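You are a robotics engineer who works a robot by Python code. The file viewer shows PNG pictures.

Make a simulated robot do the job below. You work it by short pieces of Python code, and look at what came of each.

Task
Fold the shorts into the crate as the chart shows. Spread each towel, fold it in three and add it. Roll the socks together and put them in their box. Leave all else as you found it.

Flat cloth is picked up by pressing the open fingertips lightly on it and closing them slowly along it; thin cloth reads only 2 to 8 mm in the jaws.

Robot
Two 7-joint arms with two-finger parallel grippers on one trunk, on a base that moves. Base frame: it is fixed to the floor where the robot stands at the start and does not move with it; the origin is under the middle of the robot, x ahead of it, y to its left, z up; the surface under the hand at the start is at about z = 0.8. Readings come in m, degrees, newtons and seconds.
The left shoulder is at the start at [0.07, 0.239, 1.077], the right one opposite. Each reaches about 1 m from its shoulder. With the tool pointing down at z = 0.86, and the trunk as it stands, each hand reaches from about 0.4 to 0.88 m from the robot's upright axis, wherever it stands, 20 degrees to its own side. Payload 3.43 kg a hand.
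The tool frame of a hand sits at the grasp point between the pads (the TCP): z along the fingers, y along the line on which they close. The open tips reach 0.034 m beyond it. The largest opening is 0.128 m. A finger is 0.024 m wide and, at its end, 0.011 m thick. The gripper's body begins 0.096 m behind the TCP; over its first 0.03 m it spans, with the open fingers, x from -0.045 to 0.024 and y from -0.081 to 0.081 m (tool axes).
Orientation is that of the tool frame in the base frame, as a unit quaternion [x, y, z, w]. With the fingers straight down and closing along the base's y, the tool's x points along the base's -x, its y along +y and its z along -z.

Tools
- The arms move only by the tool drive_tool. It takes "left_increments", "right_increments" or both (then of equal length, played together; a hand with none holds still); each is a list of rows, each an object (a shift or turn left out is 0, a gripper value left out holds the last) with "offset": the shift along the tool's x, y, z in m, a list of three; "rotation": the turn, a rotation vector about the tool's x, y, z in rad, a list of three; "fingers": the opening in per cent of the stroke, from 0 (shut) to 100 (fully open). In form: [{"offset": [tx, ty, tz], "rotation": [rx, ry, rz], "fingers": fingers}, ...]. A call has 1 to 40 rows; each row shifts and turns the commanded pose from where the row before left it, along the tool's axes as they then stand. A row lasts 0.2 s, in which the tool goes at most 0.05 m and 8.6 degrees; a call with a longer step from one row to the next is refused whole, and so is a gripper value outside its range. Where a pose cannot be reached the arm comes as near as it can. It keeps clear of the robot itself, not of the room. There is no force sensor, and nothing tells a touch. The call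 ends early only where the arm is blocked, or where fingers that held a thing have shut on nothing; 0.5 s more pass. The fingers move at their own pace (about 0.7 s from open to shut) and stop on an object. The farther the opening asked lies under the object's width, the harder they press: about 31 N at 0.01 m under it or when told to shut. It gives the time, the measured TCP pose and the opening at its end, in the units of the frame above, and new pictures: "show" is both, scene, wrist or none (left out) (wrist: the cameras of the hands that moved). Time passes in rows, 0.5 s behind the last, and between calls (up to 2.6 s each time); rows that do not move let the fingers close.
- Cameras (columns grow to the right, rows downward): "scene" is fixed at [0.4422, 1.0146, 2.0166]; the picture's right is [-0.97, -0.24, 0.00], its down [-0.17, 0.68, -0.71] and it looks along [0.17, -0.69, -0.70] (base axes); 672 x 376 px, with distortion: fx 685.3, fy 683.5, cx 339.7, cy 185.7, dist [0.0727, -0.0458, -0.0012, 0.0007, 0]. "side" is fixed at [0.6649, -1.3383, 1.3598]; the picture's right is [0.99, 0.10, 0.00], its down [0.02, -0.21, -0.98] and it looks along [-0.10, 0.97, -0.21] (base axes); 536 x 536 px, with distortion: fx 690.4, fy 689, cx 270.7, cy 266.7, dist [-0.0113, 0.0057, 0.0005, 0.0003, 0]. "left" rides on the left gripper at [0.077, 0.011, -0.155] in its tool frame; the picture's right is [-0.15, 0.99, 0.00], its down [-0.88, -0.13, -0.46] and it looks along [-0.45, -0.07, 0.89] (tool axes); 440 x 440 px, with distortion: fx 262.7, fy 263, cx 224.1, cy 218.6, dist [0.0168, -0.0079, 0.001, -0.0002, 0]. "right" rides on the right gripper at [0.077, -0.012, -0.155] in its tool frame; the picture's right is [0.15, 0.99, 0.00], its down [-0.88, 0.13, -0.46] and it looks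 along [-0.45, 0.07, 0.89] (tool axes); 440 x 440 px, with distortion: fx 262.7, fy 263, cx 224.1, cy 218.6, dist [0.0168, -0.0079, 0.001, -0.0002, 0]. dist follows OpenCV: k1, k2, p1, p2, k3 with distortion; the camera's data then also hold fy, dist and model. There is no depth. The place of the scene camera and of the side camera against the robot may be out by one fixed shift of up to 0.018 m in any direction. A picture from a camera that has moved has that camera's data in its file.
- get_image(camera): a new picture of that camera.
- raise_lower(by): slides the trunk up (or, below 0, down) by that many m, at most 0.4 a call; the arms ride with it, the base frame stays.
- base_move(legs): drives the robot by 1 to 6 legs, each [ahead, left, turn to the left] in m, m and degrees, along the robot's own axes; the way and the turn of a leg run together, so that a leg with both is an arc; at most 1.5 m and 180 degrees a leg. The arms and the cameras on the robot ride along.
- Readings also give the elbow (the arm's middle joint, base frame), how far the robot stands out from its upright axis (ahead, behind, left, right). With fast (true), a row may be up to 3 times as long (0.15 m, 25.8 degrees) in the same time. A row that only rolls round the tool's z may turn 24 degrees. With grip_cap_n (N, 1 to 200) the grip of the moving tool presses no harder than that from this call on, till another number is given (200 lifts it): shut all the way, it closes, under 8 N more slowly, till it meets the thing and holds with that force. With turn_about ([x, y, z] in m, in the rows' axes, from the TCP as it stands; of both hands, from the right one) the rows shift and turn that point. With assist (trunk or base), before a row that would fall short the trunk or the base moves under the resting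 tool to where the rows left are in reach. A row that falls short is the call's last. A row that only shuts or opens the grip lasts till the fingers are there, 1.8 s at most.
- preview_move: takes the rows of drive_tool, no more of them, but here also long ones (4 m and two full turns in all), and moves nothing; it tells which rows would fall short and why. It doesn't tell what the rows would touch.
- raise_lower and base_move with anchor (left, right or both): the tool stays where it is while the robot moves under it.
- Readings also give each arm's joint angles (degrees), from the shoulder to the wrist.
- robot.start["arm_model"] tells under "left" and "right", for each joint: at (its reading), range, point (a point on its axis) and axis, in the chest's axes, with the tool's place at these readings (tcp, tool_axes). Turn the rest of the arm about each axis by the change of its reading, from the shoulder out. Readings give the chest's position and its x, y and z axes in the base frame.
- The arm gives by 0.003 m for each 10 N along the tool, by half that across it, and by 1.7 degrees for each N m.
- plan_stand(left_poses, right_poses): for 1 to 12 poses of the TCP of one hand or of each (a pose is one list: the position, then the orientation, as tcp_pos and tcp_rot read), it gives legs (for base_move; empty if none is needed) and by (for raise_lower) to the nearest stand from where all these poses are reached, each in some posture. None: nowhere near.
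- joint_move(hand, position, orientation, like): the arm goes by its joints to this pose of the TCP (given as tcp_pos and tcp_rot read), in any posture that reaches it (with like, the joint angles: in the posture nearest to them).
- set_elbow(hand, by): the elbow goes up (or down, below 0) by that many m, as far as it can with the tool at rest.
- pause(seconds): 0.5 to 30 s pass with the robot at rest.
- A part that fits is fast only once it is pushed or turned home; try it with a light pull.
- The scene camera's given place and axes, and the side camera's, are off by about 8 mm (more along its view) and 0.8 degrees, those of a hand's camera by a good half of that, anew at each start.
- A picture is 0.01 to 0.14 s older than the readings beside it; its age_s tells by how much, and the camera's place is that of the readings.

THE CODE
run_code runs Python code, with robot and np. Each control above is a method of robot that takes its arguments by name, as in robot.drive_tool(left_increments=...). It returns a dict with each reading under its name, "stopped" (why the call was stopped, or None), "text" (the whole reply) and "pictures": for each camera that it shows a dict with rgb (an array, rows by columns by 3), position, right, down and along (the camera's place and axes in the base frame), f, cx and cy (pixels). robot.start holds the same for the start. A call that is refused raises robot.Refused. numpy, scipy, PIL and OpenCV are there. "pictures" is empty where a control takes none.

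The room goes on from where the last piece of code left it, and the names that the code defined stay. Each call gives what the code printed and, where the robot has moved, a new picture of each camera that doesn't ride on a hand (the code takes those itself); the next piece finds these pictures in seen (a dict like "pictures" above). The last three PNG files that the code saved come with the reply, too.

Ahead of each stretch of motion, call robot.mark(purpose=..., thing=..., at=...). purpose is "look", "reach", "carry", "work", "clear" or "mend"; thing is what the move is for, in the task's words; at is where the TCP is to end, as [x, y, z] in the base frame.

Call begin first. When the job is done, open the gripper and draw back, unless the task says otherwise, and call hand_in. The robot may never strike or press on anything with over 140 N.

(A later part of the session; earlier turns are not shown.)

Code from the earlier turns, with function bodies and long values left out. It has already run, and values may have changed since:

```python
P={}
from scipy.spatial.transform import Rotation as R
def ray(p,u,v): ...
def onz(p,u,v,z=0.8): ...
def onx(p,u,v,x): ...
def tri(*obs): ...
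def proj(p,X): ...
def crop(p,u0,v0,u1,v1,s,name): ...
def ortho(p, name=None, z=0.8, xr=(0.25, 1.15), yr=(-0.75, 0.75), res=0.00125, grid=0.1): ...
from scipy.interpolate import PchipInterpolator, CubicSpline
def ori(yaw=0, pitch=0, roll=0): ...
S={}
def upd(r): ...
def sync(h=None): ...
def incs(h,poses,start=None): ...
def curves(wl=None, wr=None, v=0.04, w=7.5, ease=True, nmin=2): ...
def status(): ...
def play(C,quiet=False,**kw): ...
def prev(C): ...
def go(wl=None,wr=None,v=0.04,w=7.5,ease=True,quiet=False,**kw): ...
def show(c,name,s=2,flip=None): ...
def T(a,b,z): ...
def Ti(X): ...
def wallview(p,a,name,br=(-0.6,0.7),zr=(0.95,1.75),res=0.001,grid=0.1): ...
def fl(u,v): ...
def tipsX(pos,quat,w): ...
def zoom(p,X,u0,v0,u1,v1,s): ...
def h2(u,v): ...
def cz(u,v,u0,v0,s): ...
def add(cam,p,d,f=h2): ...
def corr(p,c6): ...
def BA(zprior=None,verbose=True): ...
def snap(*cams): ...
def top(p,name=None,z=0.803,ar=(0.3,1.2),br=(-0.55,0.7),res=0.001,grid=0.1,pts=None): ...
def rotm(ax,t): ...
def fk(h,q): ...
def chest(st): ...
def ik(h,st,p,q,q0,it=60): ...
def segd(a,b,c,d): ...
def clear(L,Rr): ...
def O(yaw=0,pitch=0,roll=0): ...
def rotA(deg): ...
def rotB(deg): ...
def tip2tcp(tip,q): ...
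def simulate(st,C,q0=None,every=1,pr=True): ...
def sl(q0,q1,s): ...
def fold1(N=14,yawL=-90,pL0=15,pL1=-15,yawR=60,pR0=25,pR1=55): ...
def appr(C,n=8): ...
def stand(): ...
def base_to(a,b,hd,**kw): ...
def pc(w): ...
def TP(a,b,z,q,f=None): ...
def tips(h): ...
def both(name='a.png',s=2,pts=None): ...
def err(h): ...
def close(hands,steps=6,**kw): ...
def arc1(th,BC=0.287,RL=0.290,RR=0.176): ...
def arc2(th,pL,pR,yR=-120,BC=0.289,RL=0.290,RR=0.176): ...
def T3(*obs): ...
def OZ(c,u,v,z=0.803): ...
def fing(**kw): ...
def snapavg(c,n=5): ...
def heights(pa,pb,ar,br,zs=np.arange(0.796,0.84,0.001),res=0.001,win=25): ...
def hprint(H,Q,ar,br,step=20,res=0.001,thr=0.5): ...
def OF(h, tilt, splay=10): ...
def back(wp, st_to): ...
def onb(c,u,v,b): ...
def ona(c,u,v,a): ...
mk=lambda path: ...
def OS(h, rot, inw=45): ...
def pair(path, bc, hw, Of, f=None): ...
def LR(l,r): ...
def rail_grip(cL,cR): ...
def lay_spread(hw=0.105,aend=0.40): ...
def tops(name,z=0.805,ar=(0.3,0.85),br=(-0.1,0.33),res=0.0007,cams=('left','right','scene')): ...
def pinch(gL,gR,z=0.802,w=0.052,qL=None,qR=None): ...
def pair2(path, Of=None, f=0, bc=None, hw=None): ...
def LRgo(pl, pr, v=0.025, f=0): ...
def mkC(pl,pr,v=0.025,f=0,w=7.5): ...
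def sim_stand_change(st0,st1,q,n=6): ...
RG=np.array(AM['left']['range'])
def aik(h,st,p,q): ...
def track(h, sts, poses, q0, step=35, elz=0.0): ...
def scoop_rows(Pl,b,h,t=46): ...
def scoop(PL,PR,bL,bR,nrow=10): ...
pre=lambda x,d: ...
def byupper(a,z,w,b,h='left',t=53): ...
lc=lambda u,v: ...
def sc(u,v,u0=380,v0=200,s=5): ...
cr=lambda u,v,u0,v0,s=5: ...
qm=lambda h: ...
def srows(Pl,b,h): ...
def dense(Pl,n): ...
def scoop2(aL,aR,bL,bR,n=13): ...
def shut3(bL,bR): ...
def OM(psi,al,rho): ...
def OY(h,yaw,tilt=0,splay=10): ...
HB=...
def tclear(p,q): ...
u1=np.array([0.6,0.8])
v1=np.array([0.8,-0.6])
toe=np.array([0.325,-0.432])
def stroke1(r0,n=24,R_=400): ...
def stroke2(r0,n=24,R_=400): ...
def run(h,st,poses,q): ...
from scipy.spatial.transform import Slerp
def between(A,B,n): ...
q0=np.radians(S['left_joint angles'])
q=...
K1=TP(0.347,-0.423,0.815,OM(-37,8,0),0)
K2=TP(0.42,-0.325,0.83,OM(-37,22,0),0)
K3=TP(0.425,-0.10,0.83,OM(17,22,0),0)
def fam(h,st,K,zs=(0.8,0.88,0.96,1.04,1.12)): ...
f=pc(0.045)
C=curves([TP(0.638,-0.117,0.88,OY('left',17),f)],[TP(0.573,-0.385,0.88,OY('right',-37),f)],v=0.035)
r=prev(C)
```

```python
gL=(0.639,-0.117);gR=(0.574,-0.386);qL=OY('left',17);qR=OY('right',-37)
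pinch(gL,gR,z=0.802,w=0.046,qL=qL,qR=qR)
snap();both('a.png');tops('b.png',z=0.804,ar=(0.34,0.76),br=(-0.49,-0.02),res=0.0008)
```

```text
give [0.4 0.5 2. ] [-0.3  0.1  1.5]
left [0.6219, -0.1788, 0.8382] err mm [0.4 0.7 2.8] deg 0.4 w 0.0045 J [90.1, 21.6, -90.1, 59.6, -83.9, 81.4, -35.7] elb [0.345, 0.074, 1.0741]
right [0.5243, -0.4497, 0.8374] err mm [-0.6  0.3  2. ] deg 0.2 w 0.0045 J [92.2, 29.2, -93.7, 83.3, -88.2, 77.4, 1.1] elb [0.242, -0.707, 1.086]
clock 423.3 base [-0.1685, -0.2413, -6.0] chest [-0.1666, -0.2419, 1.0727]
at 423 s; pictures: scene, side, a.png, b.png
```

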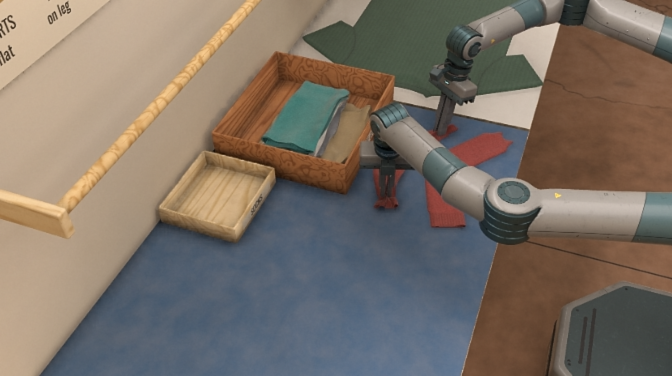

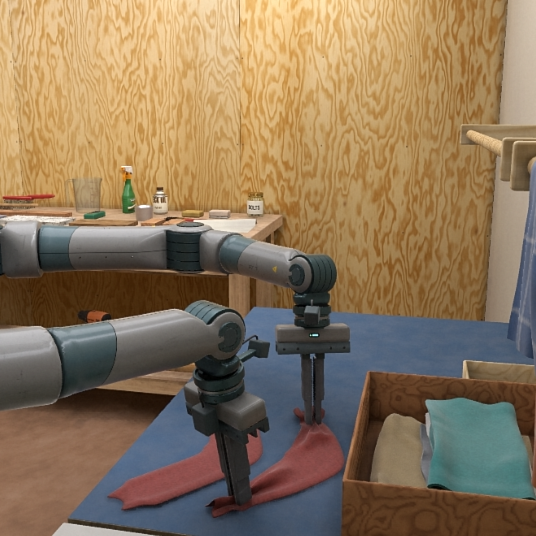

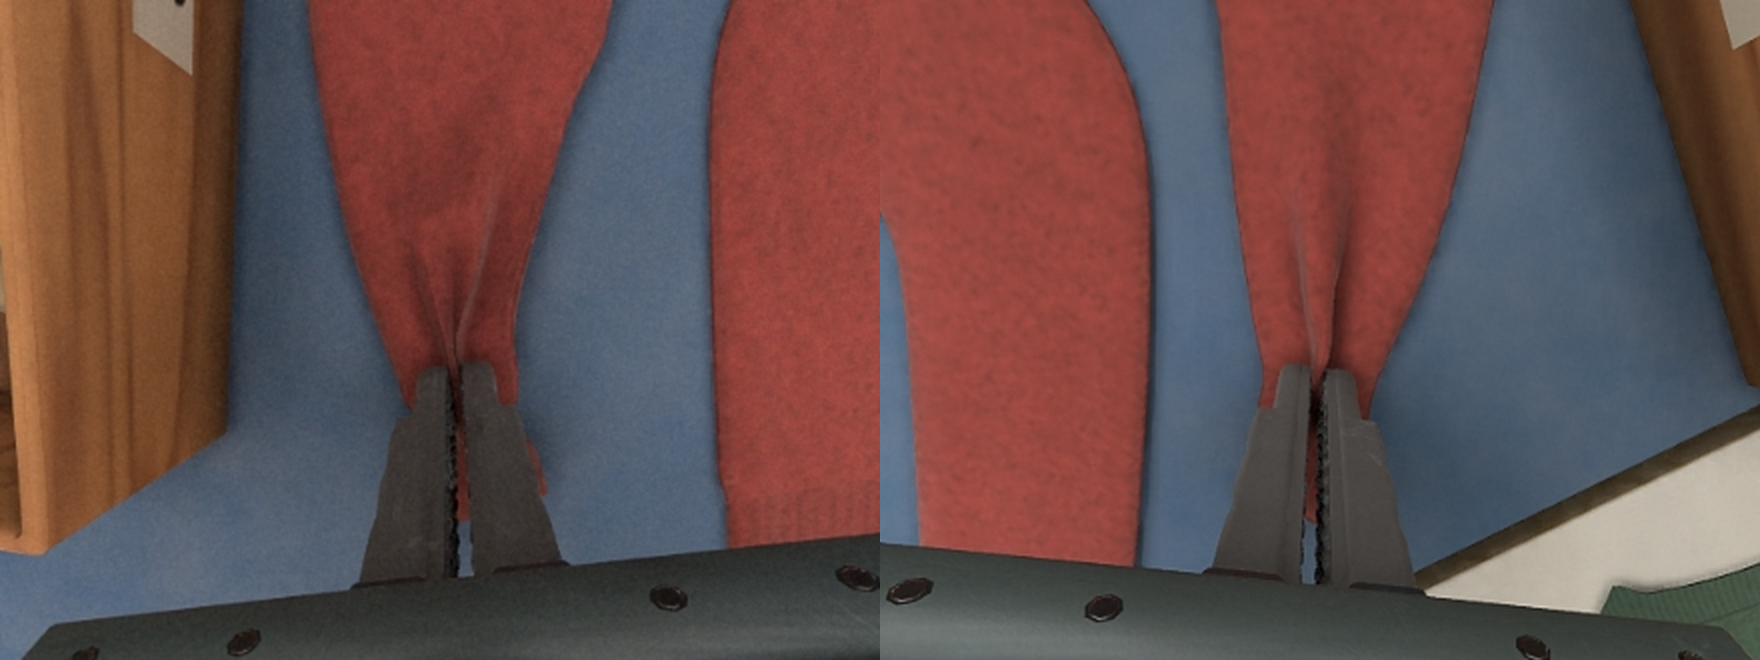

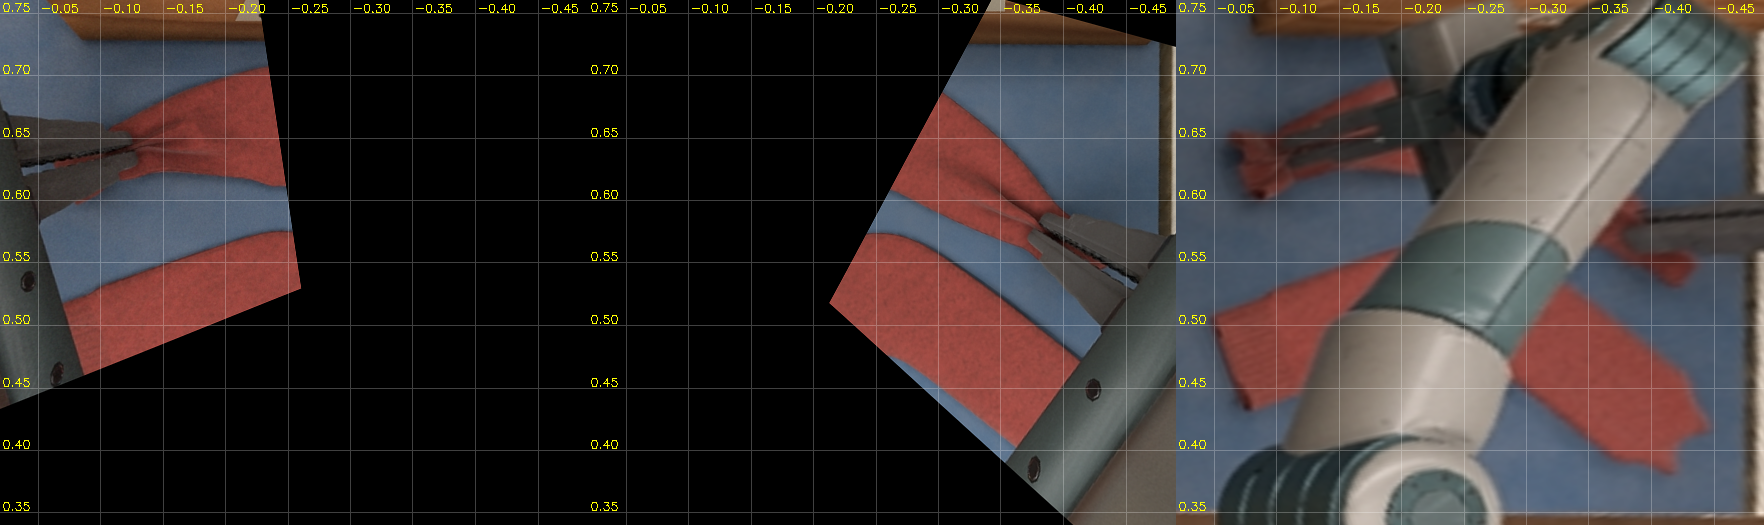

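```python
fL=np.array([0.488,-0.115]);fR=np.array([0.435,-0.387])
robot.mark(purpose='carry',thing='socks',at=[float(x) for x in T(*fL,0.842)])
dn=np.array([0.98,-0.19]) # across the chord, toward the heel
qL2=OY('left',19);qR2=OY('right',-35)
go([TP(0.636,-0.117,0.85,qL,0),TP(0.60,-0.119,0.905,qL),TP(*(fL+0.05*dn),0.915,qL2)],[TP(0.572,-0.386,0.85,qR,0),TP(0.54,-0.389,0.905,qR),TP(*(fR+0.05*dn),0.915,qR2)],v=0.025)
snap();both('a.png');crop(P['side'],90,300,370,536,4,'b.png');crop(P['scene'],340,70,540,260,5,'c.png')
```

```text
left [0.5196, -0.1754, 0.9488] err mm [0.5 0.6 0.3] deg 0.3 w 0.0045 J [99.7, 31.5, -88.4, 86.5, -79.4, 87.0, -15.4] elb [0.319, 0.145, 1.139]
right [0.4345, -0.4505, 0.9488] err mm [0.  0.4 0.3] deg 0.2 w 0.0045 J [101.8, 36.5, -89.8, 101.3, -81.3, 85.3, 10.6] elb [0.203, -0.751, 1.148]
clock 425.7 base [-0.1685, -0.2413, -6.0] chest [-0.1662, -0.242, 1.0732]
at 426 s; pictures: scene, side, a.png, b.png, c.png
```

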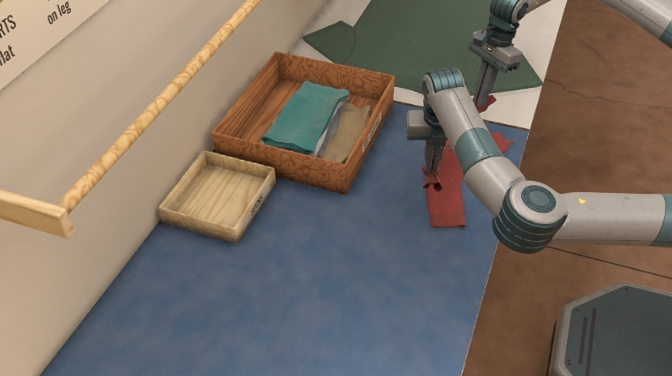

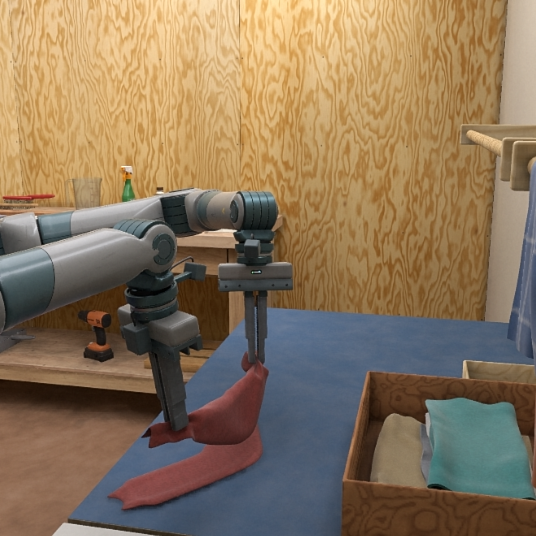

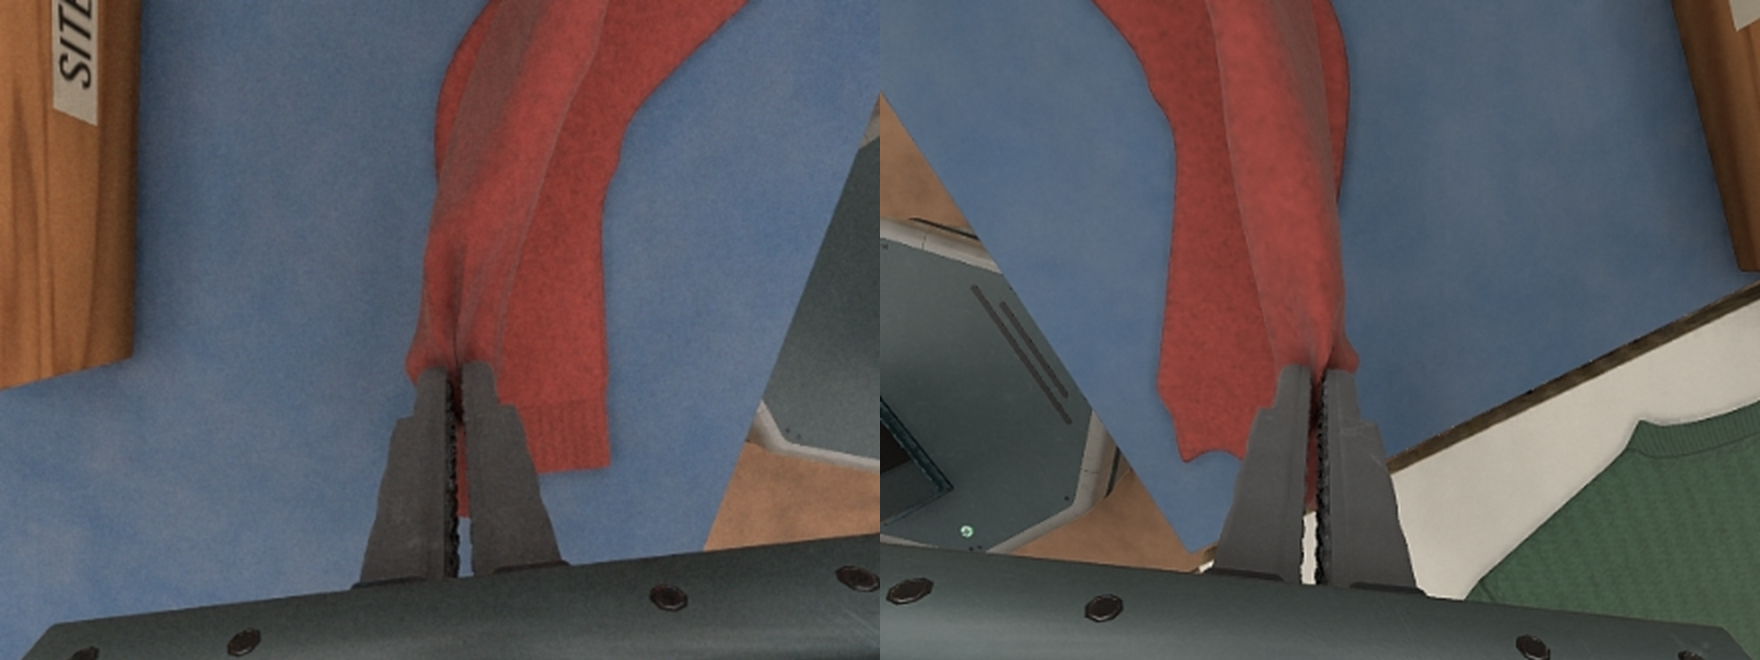

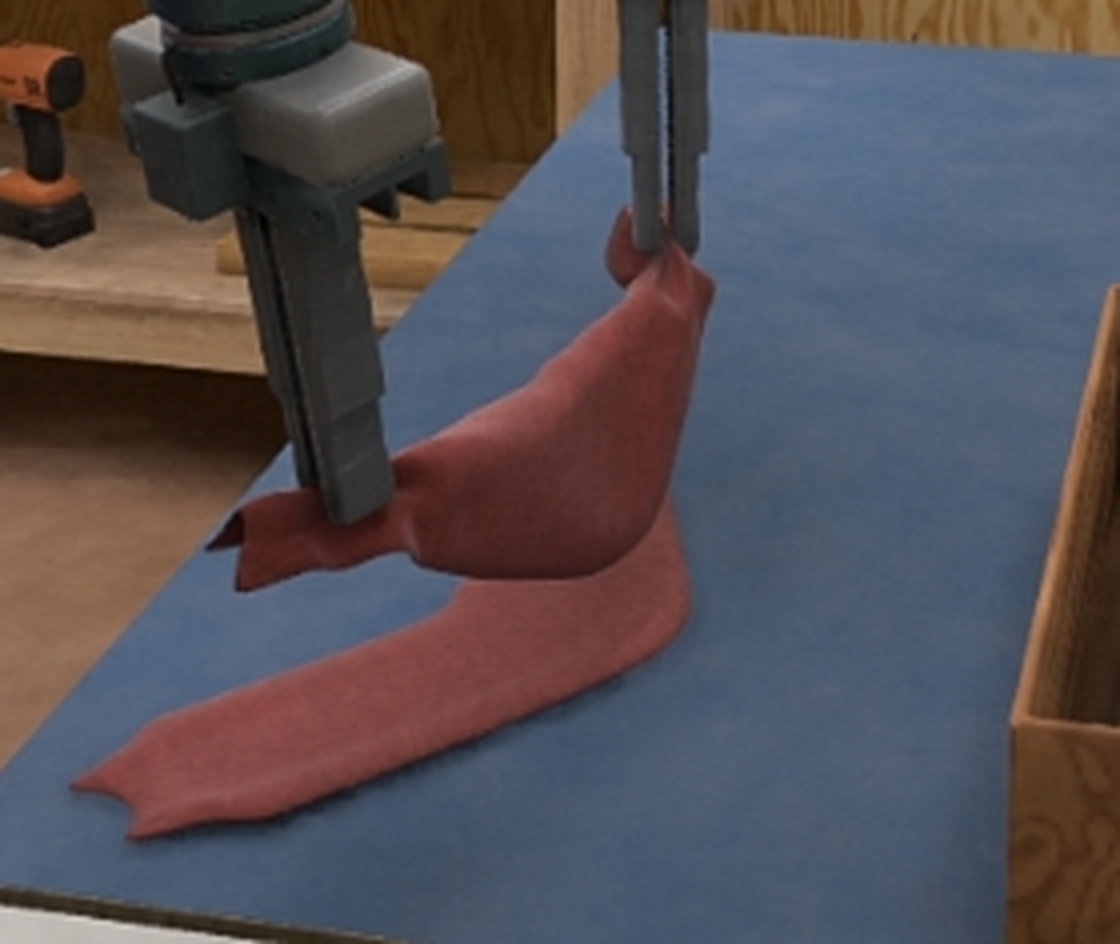

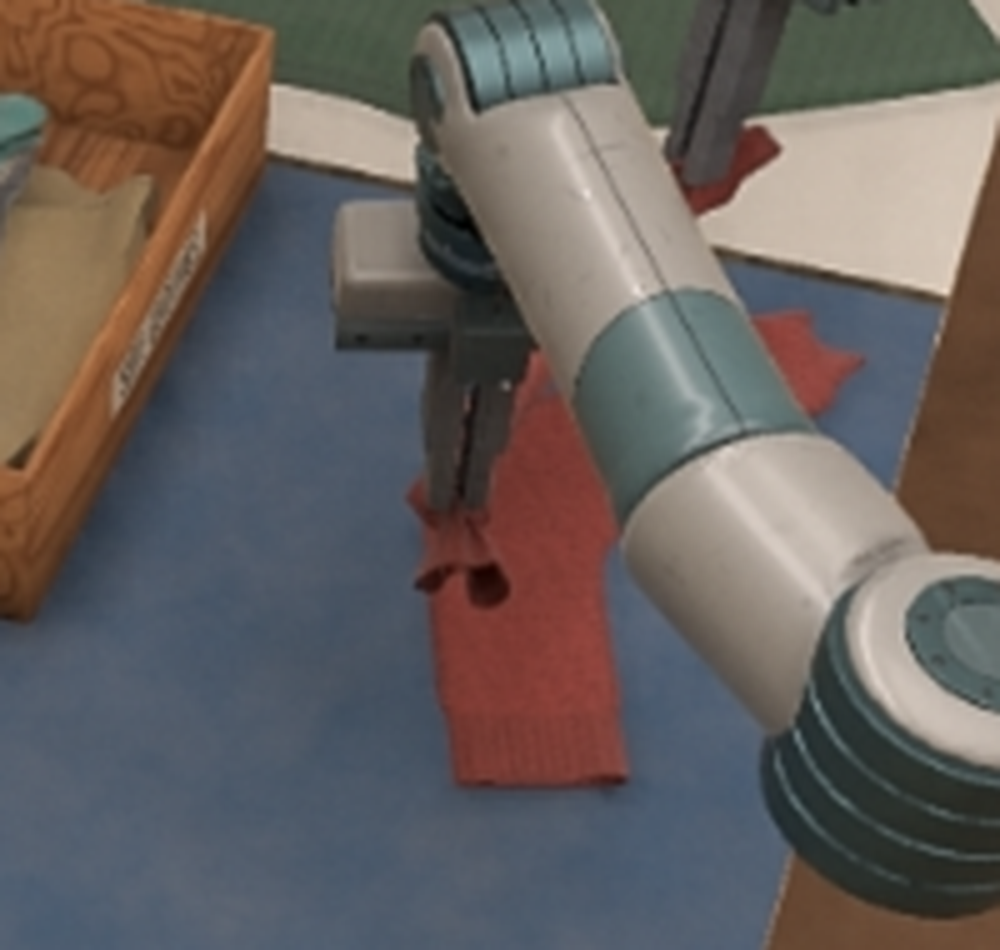

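```python
print(onb(P['side'],90+640/4,300+555/4,-0.255),onb(P['side'],90+560/4,300+578/4,-0.29))
pth=[(0.076,0.90),(0.072,0.882),(0.042,0.856),(0.016,0.83),(0.0,0.812)]
go([TP(*(fL+o*dn),z,qL2,0) for o,z in pth],[TP(*(fR+o*dn),z,qR2,0) for o,z in pth],v=0.018)
snap();both('a.png');crop(P['side'],90,330,330,536,4,'b.png');tops('c.png',z=0.805,ar=(0.3,0.65),br=(-0.49,-0.02),res=0.0008)
```

```text
[ 0.5563 -0.255   0.8318] [ 0.5321 -0.29    0.8366]
left [0.471, -0.1614, 0.846] err mm [-0.4 -0.1  0.5] deg 0.3 w 0.0045 J [91.8, 37.2, -91.3, 100.4, -87.5, 79.2, -8.1] elb [0.307, 0.183, 1.083]
right [0.3865, -0.4362, 0.8456] err mm [-0.3 -0.   0.1] deg 0.2 w 0.0045 J [94.1, 39.0, -94.3, 113.3, -91.5, 77.5, 19.9] elb [0.198, -0.767, 1.096]
clock 428.7 base [-0.1685, -0.2413, -6.0] chest [-0.1665, -0.2419, 1.0724]
at 429 s; pictures: scene, side, a.png, b.png, c.png
```

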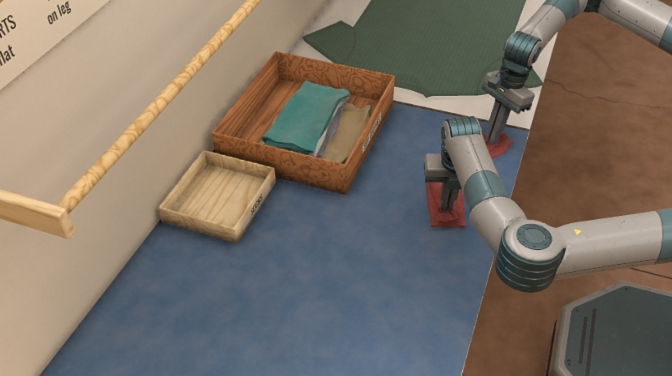

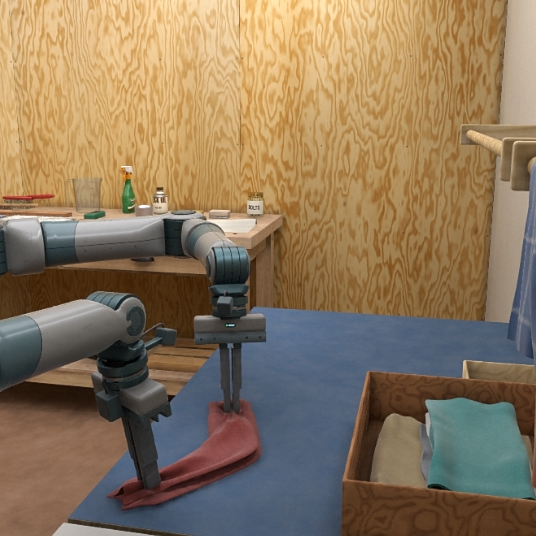

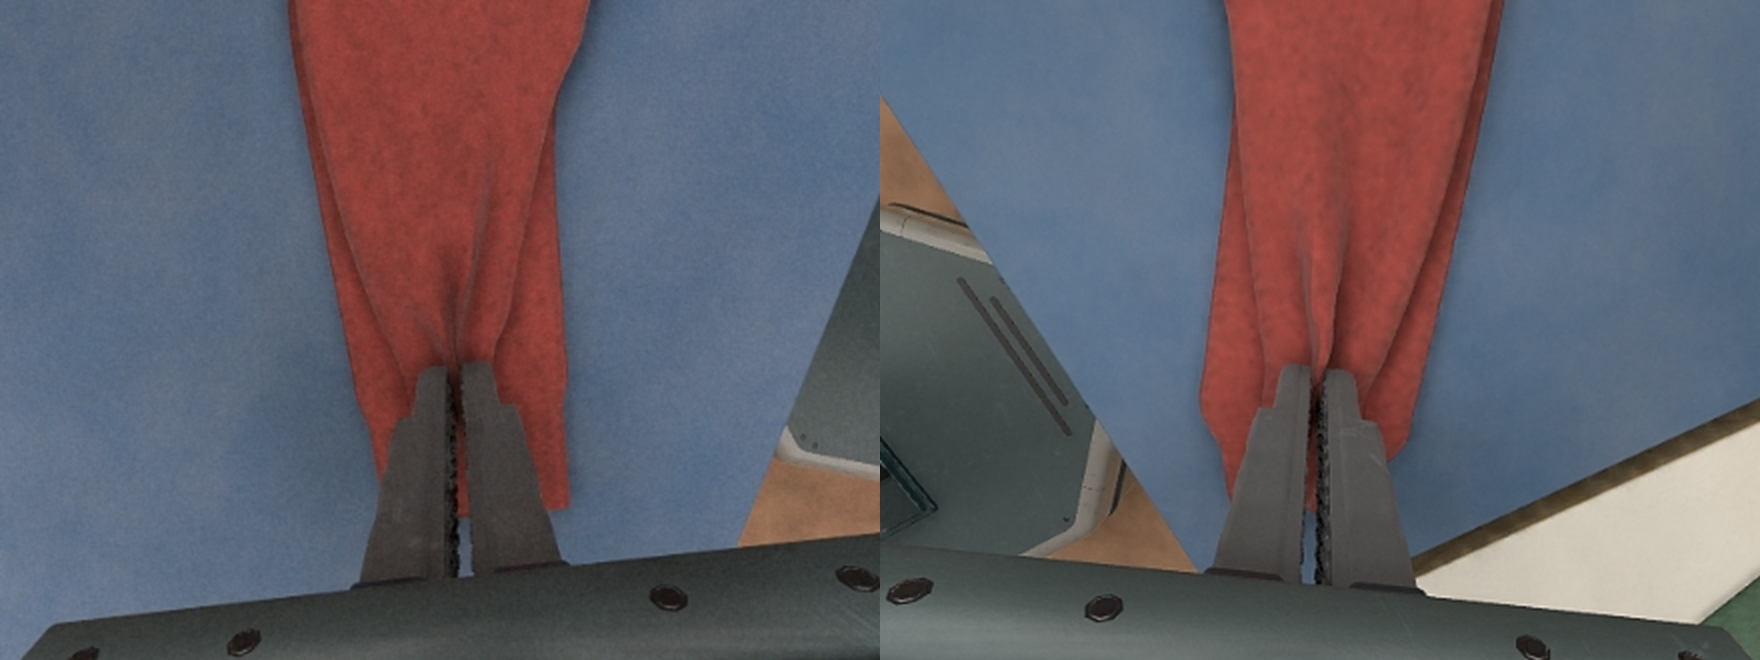

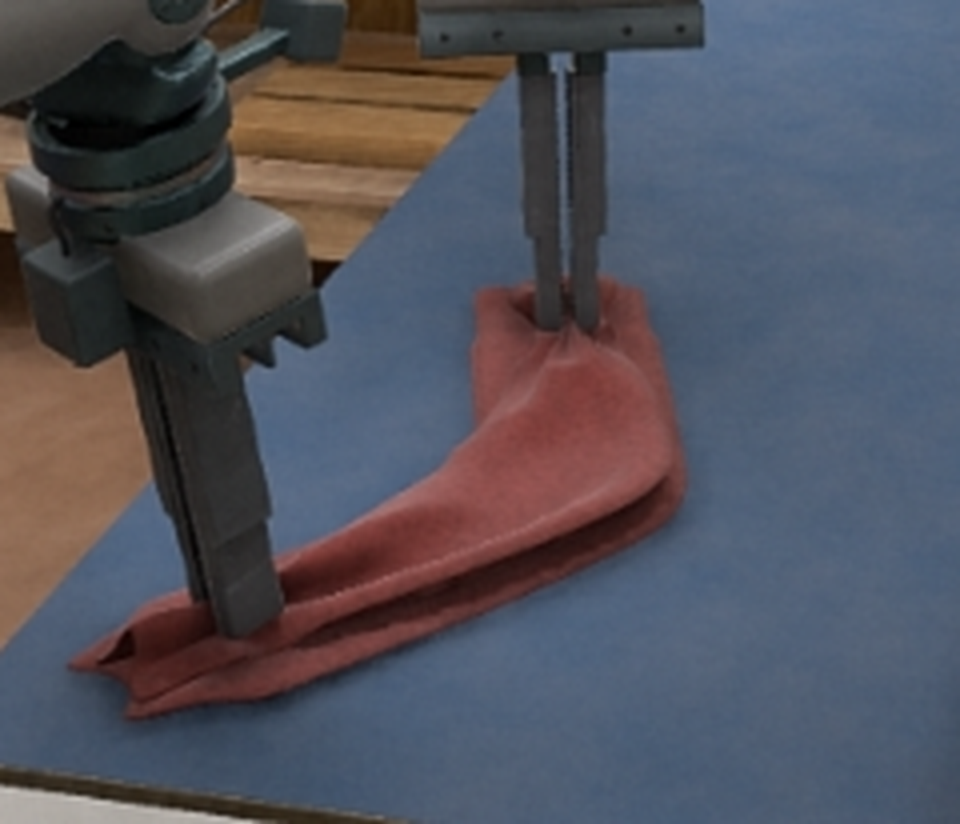

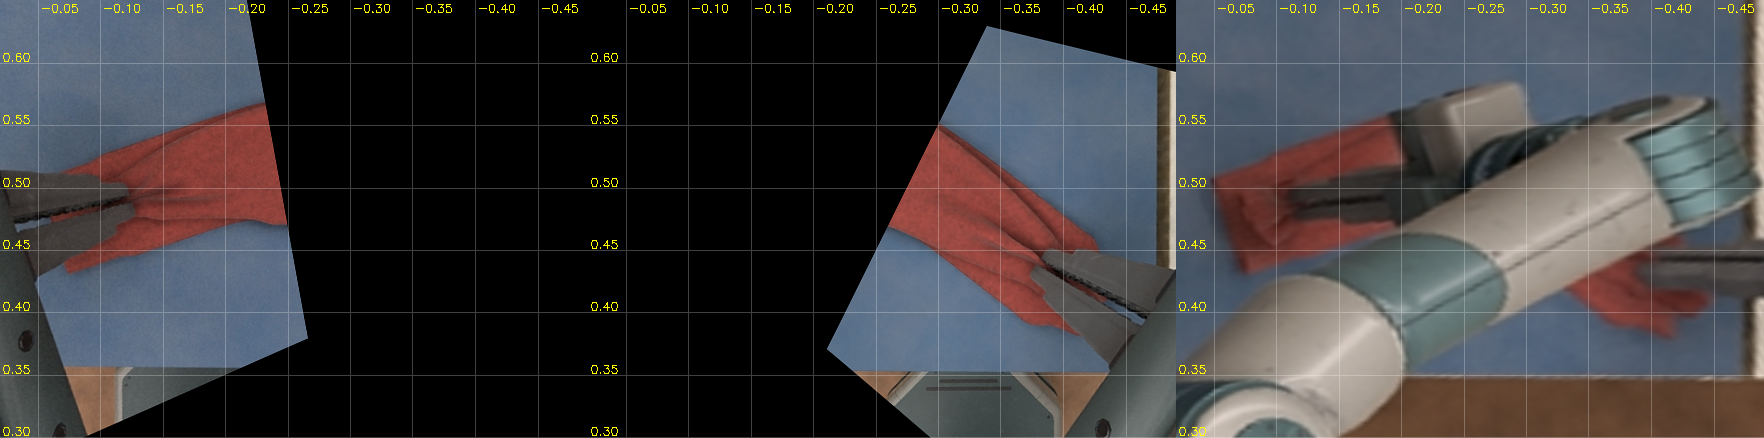

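```python
robot.mark(purpose='work',thing='socks',at=[float(x) for x in T(*fL,0.84)])
rows=[(0.808,0),(0.8064,0),(0.8062,10),(0.8062,18),(0.8062,26),(0.8062,33),(0.8062,pc(0.048))]
play({'left':[TP(*fL,z,qL2,f) for z,f in rows],'right':[TP(*fR,z,qR2,f) for z,f in rows]})
snap();both('a.png');crop(P['side'],90,330,330,536,4,'b.png');tops('c.png',z=0.805,ar=(0.3,0.65),br=(-0.49,-0.02),res=0.0008)
```

```text
left [0.4708, -0.1615, 0.8416] err mm [-0.6 -0.2  1.9] deg 0.5 w 0.0482 J [91.4, 37.2, -91.5, 100.6, -88.2, 78.8, -8.0] elb [0.307, 0.183, 1.081]
right [0.3866, -0.4363, 0.8402] err mm [-0.2 -0.1  0.5] deg 0.2 w 0.0482 J [93.5, 39.0, -94.4, 113.1, -91.8, 77.2, 19.7] elb [0.199, -0.767, 1.092]
clock 435.6 base [-0.1685, -0.2413, -6.0] chest [-0.1671, -0.2419, 1.0724]
at 436 s; pictures: scene, side, a.png, b.png, c.png
```

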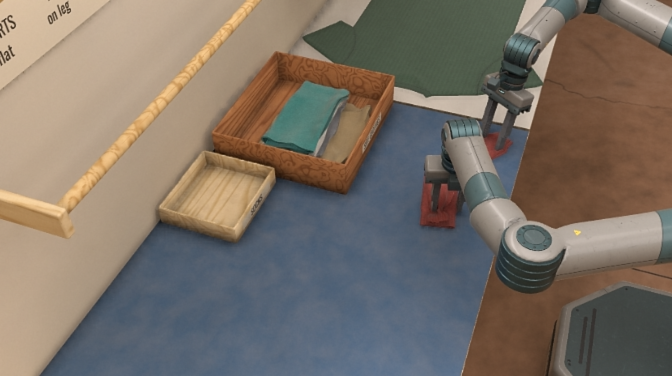

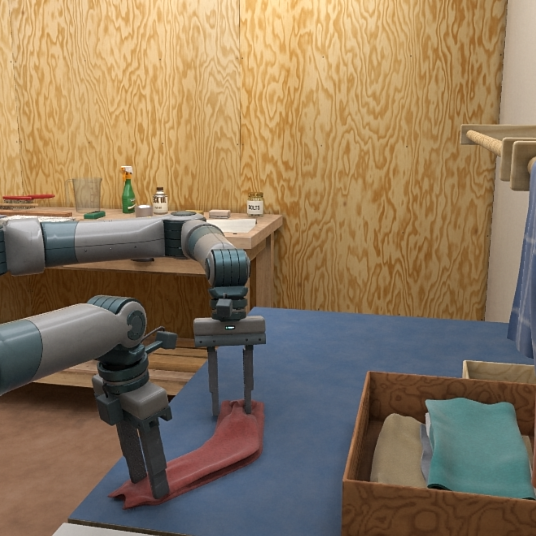

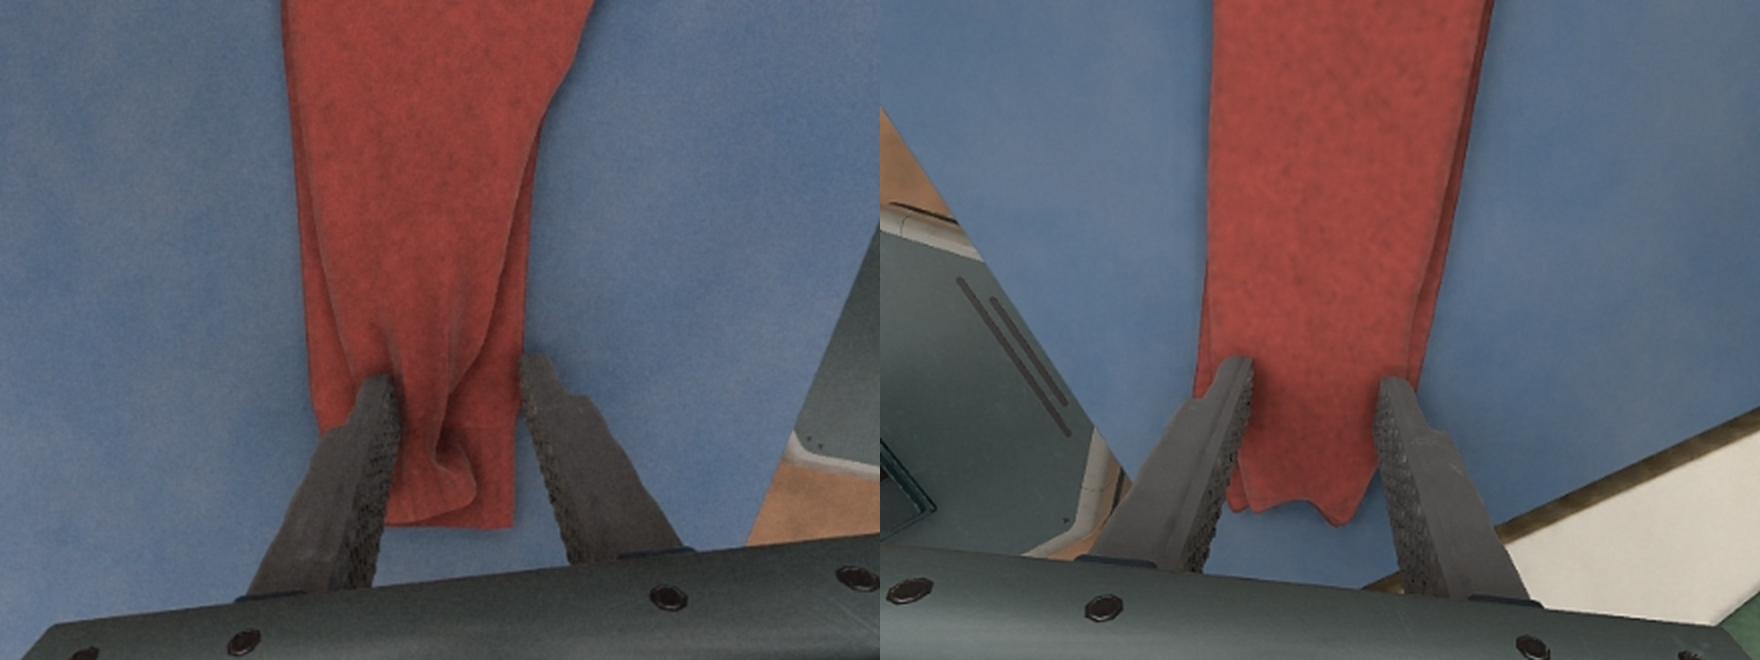

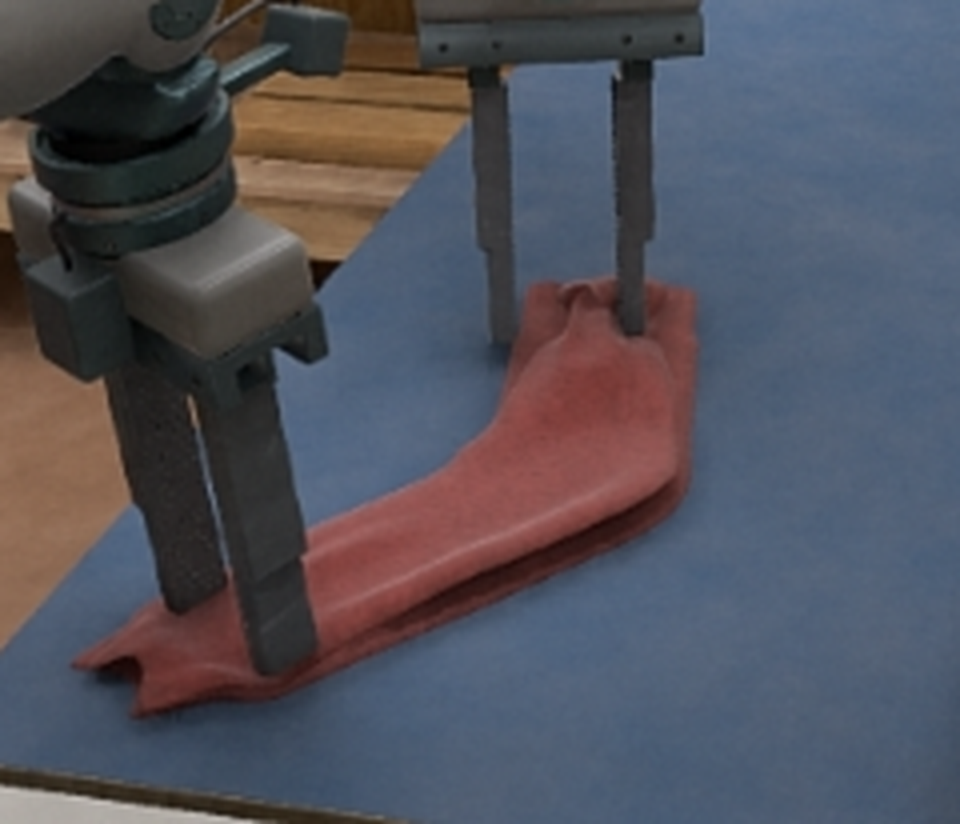

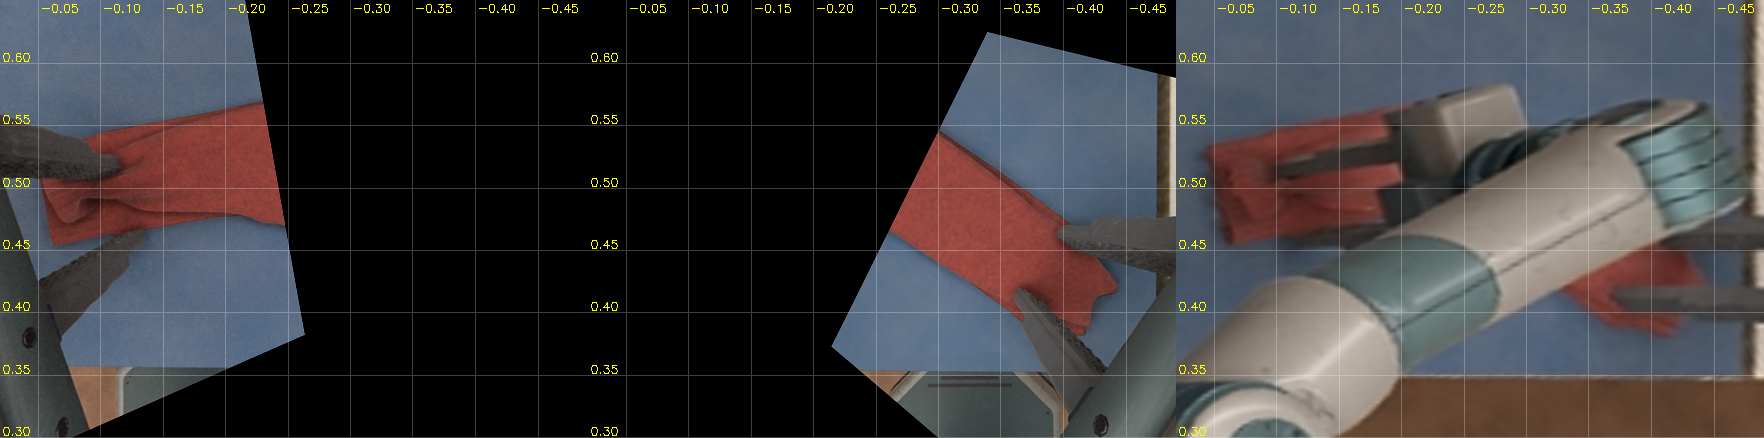

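```python
f=pc(0.048);sh=np.array([-0.075,0])
C=curves([TP(*(fL+sh*0.1),0.8063,qL2,f),TP(*(fL+sh*0.5),0.8063,qL2),TP(*(fL+sh),0.8063,qL2)],[TP(*(fR+sh*0.05),0.805,qR2,f),TP(*(fR+sh*0.5),0.805,qR2),TP(*(fR+sh),0.805,qR2)],v=0.015)
play(C,quiet=True);print(err('left'),err('right'))
robot.mark(purpose='clear',thing='socks',at=[float(x) for x in T(0.41,-0.115,0.92)])
go([TP(*(fL+sh),0.83,qL2,f),TP(*(fL+sh),0.885,qL2,f)],[TP(*(fR+sh),0.83,qR2,f),TP(0.40,-0.41,0.90,qR2,f)],v=0.025)
snap();both('a.png');crop(P['side'],40,330,300,536,4,'b.png');tops('c.png',z=0.805,ar=(0.25,0.6),br=(-0.49,-0.02),res=0.0008)
```

```text
[0.4 0.3 1.7] [ 0.2 -0.2  0.6]
left [0.3965, -0.153, 0.9192] err mm [-0.4  0.2  0.7] deg 0.3 w 0.0482 J [99.5, 41.5, -89.2, 114.2, -81.4, 83.1, 1.8] elb [0.286, 0.212, 1.128]
right [0.3492, -0.4554, 0.934] err mm [-0.3 -0.2  0.5] deg 0.2 w 0.0484 J [102.4, 43.3, -89.9, 118.4, -81.6, 83.6, 20.8] elb [0.17, -0.79, 1.143]
clock 439.1 base [-0.1685, -0.2413, -6.0] chest [-0.1669, -0.2419, 1.0707]
at 439 s; pictures: scene, side, a.png, b.png, c.png
```

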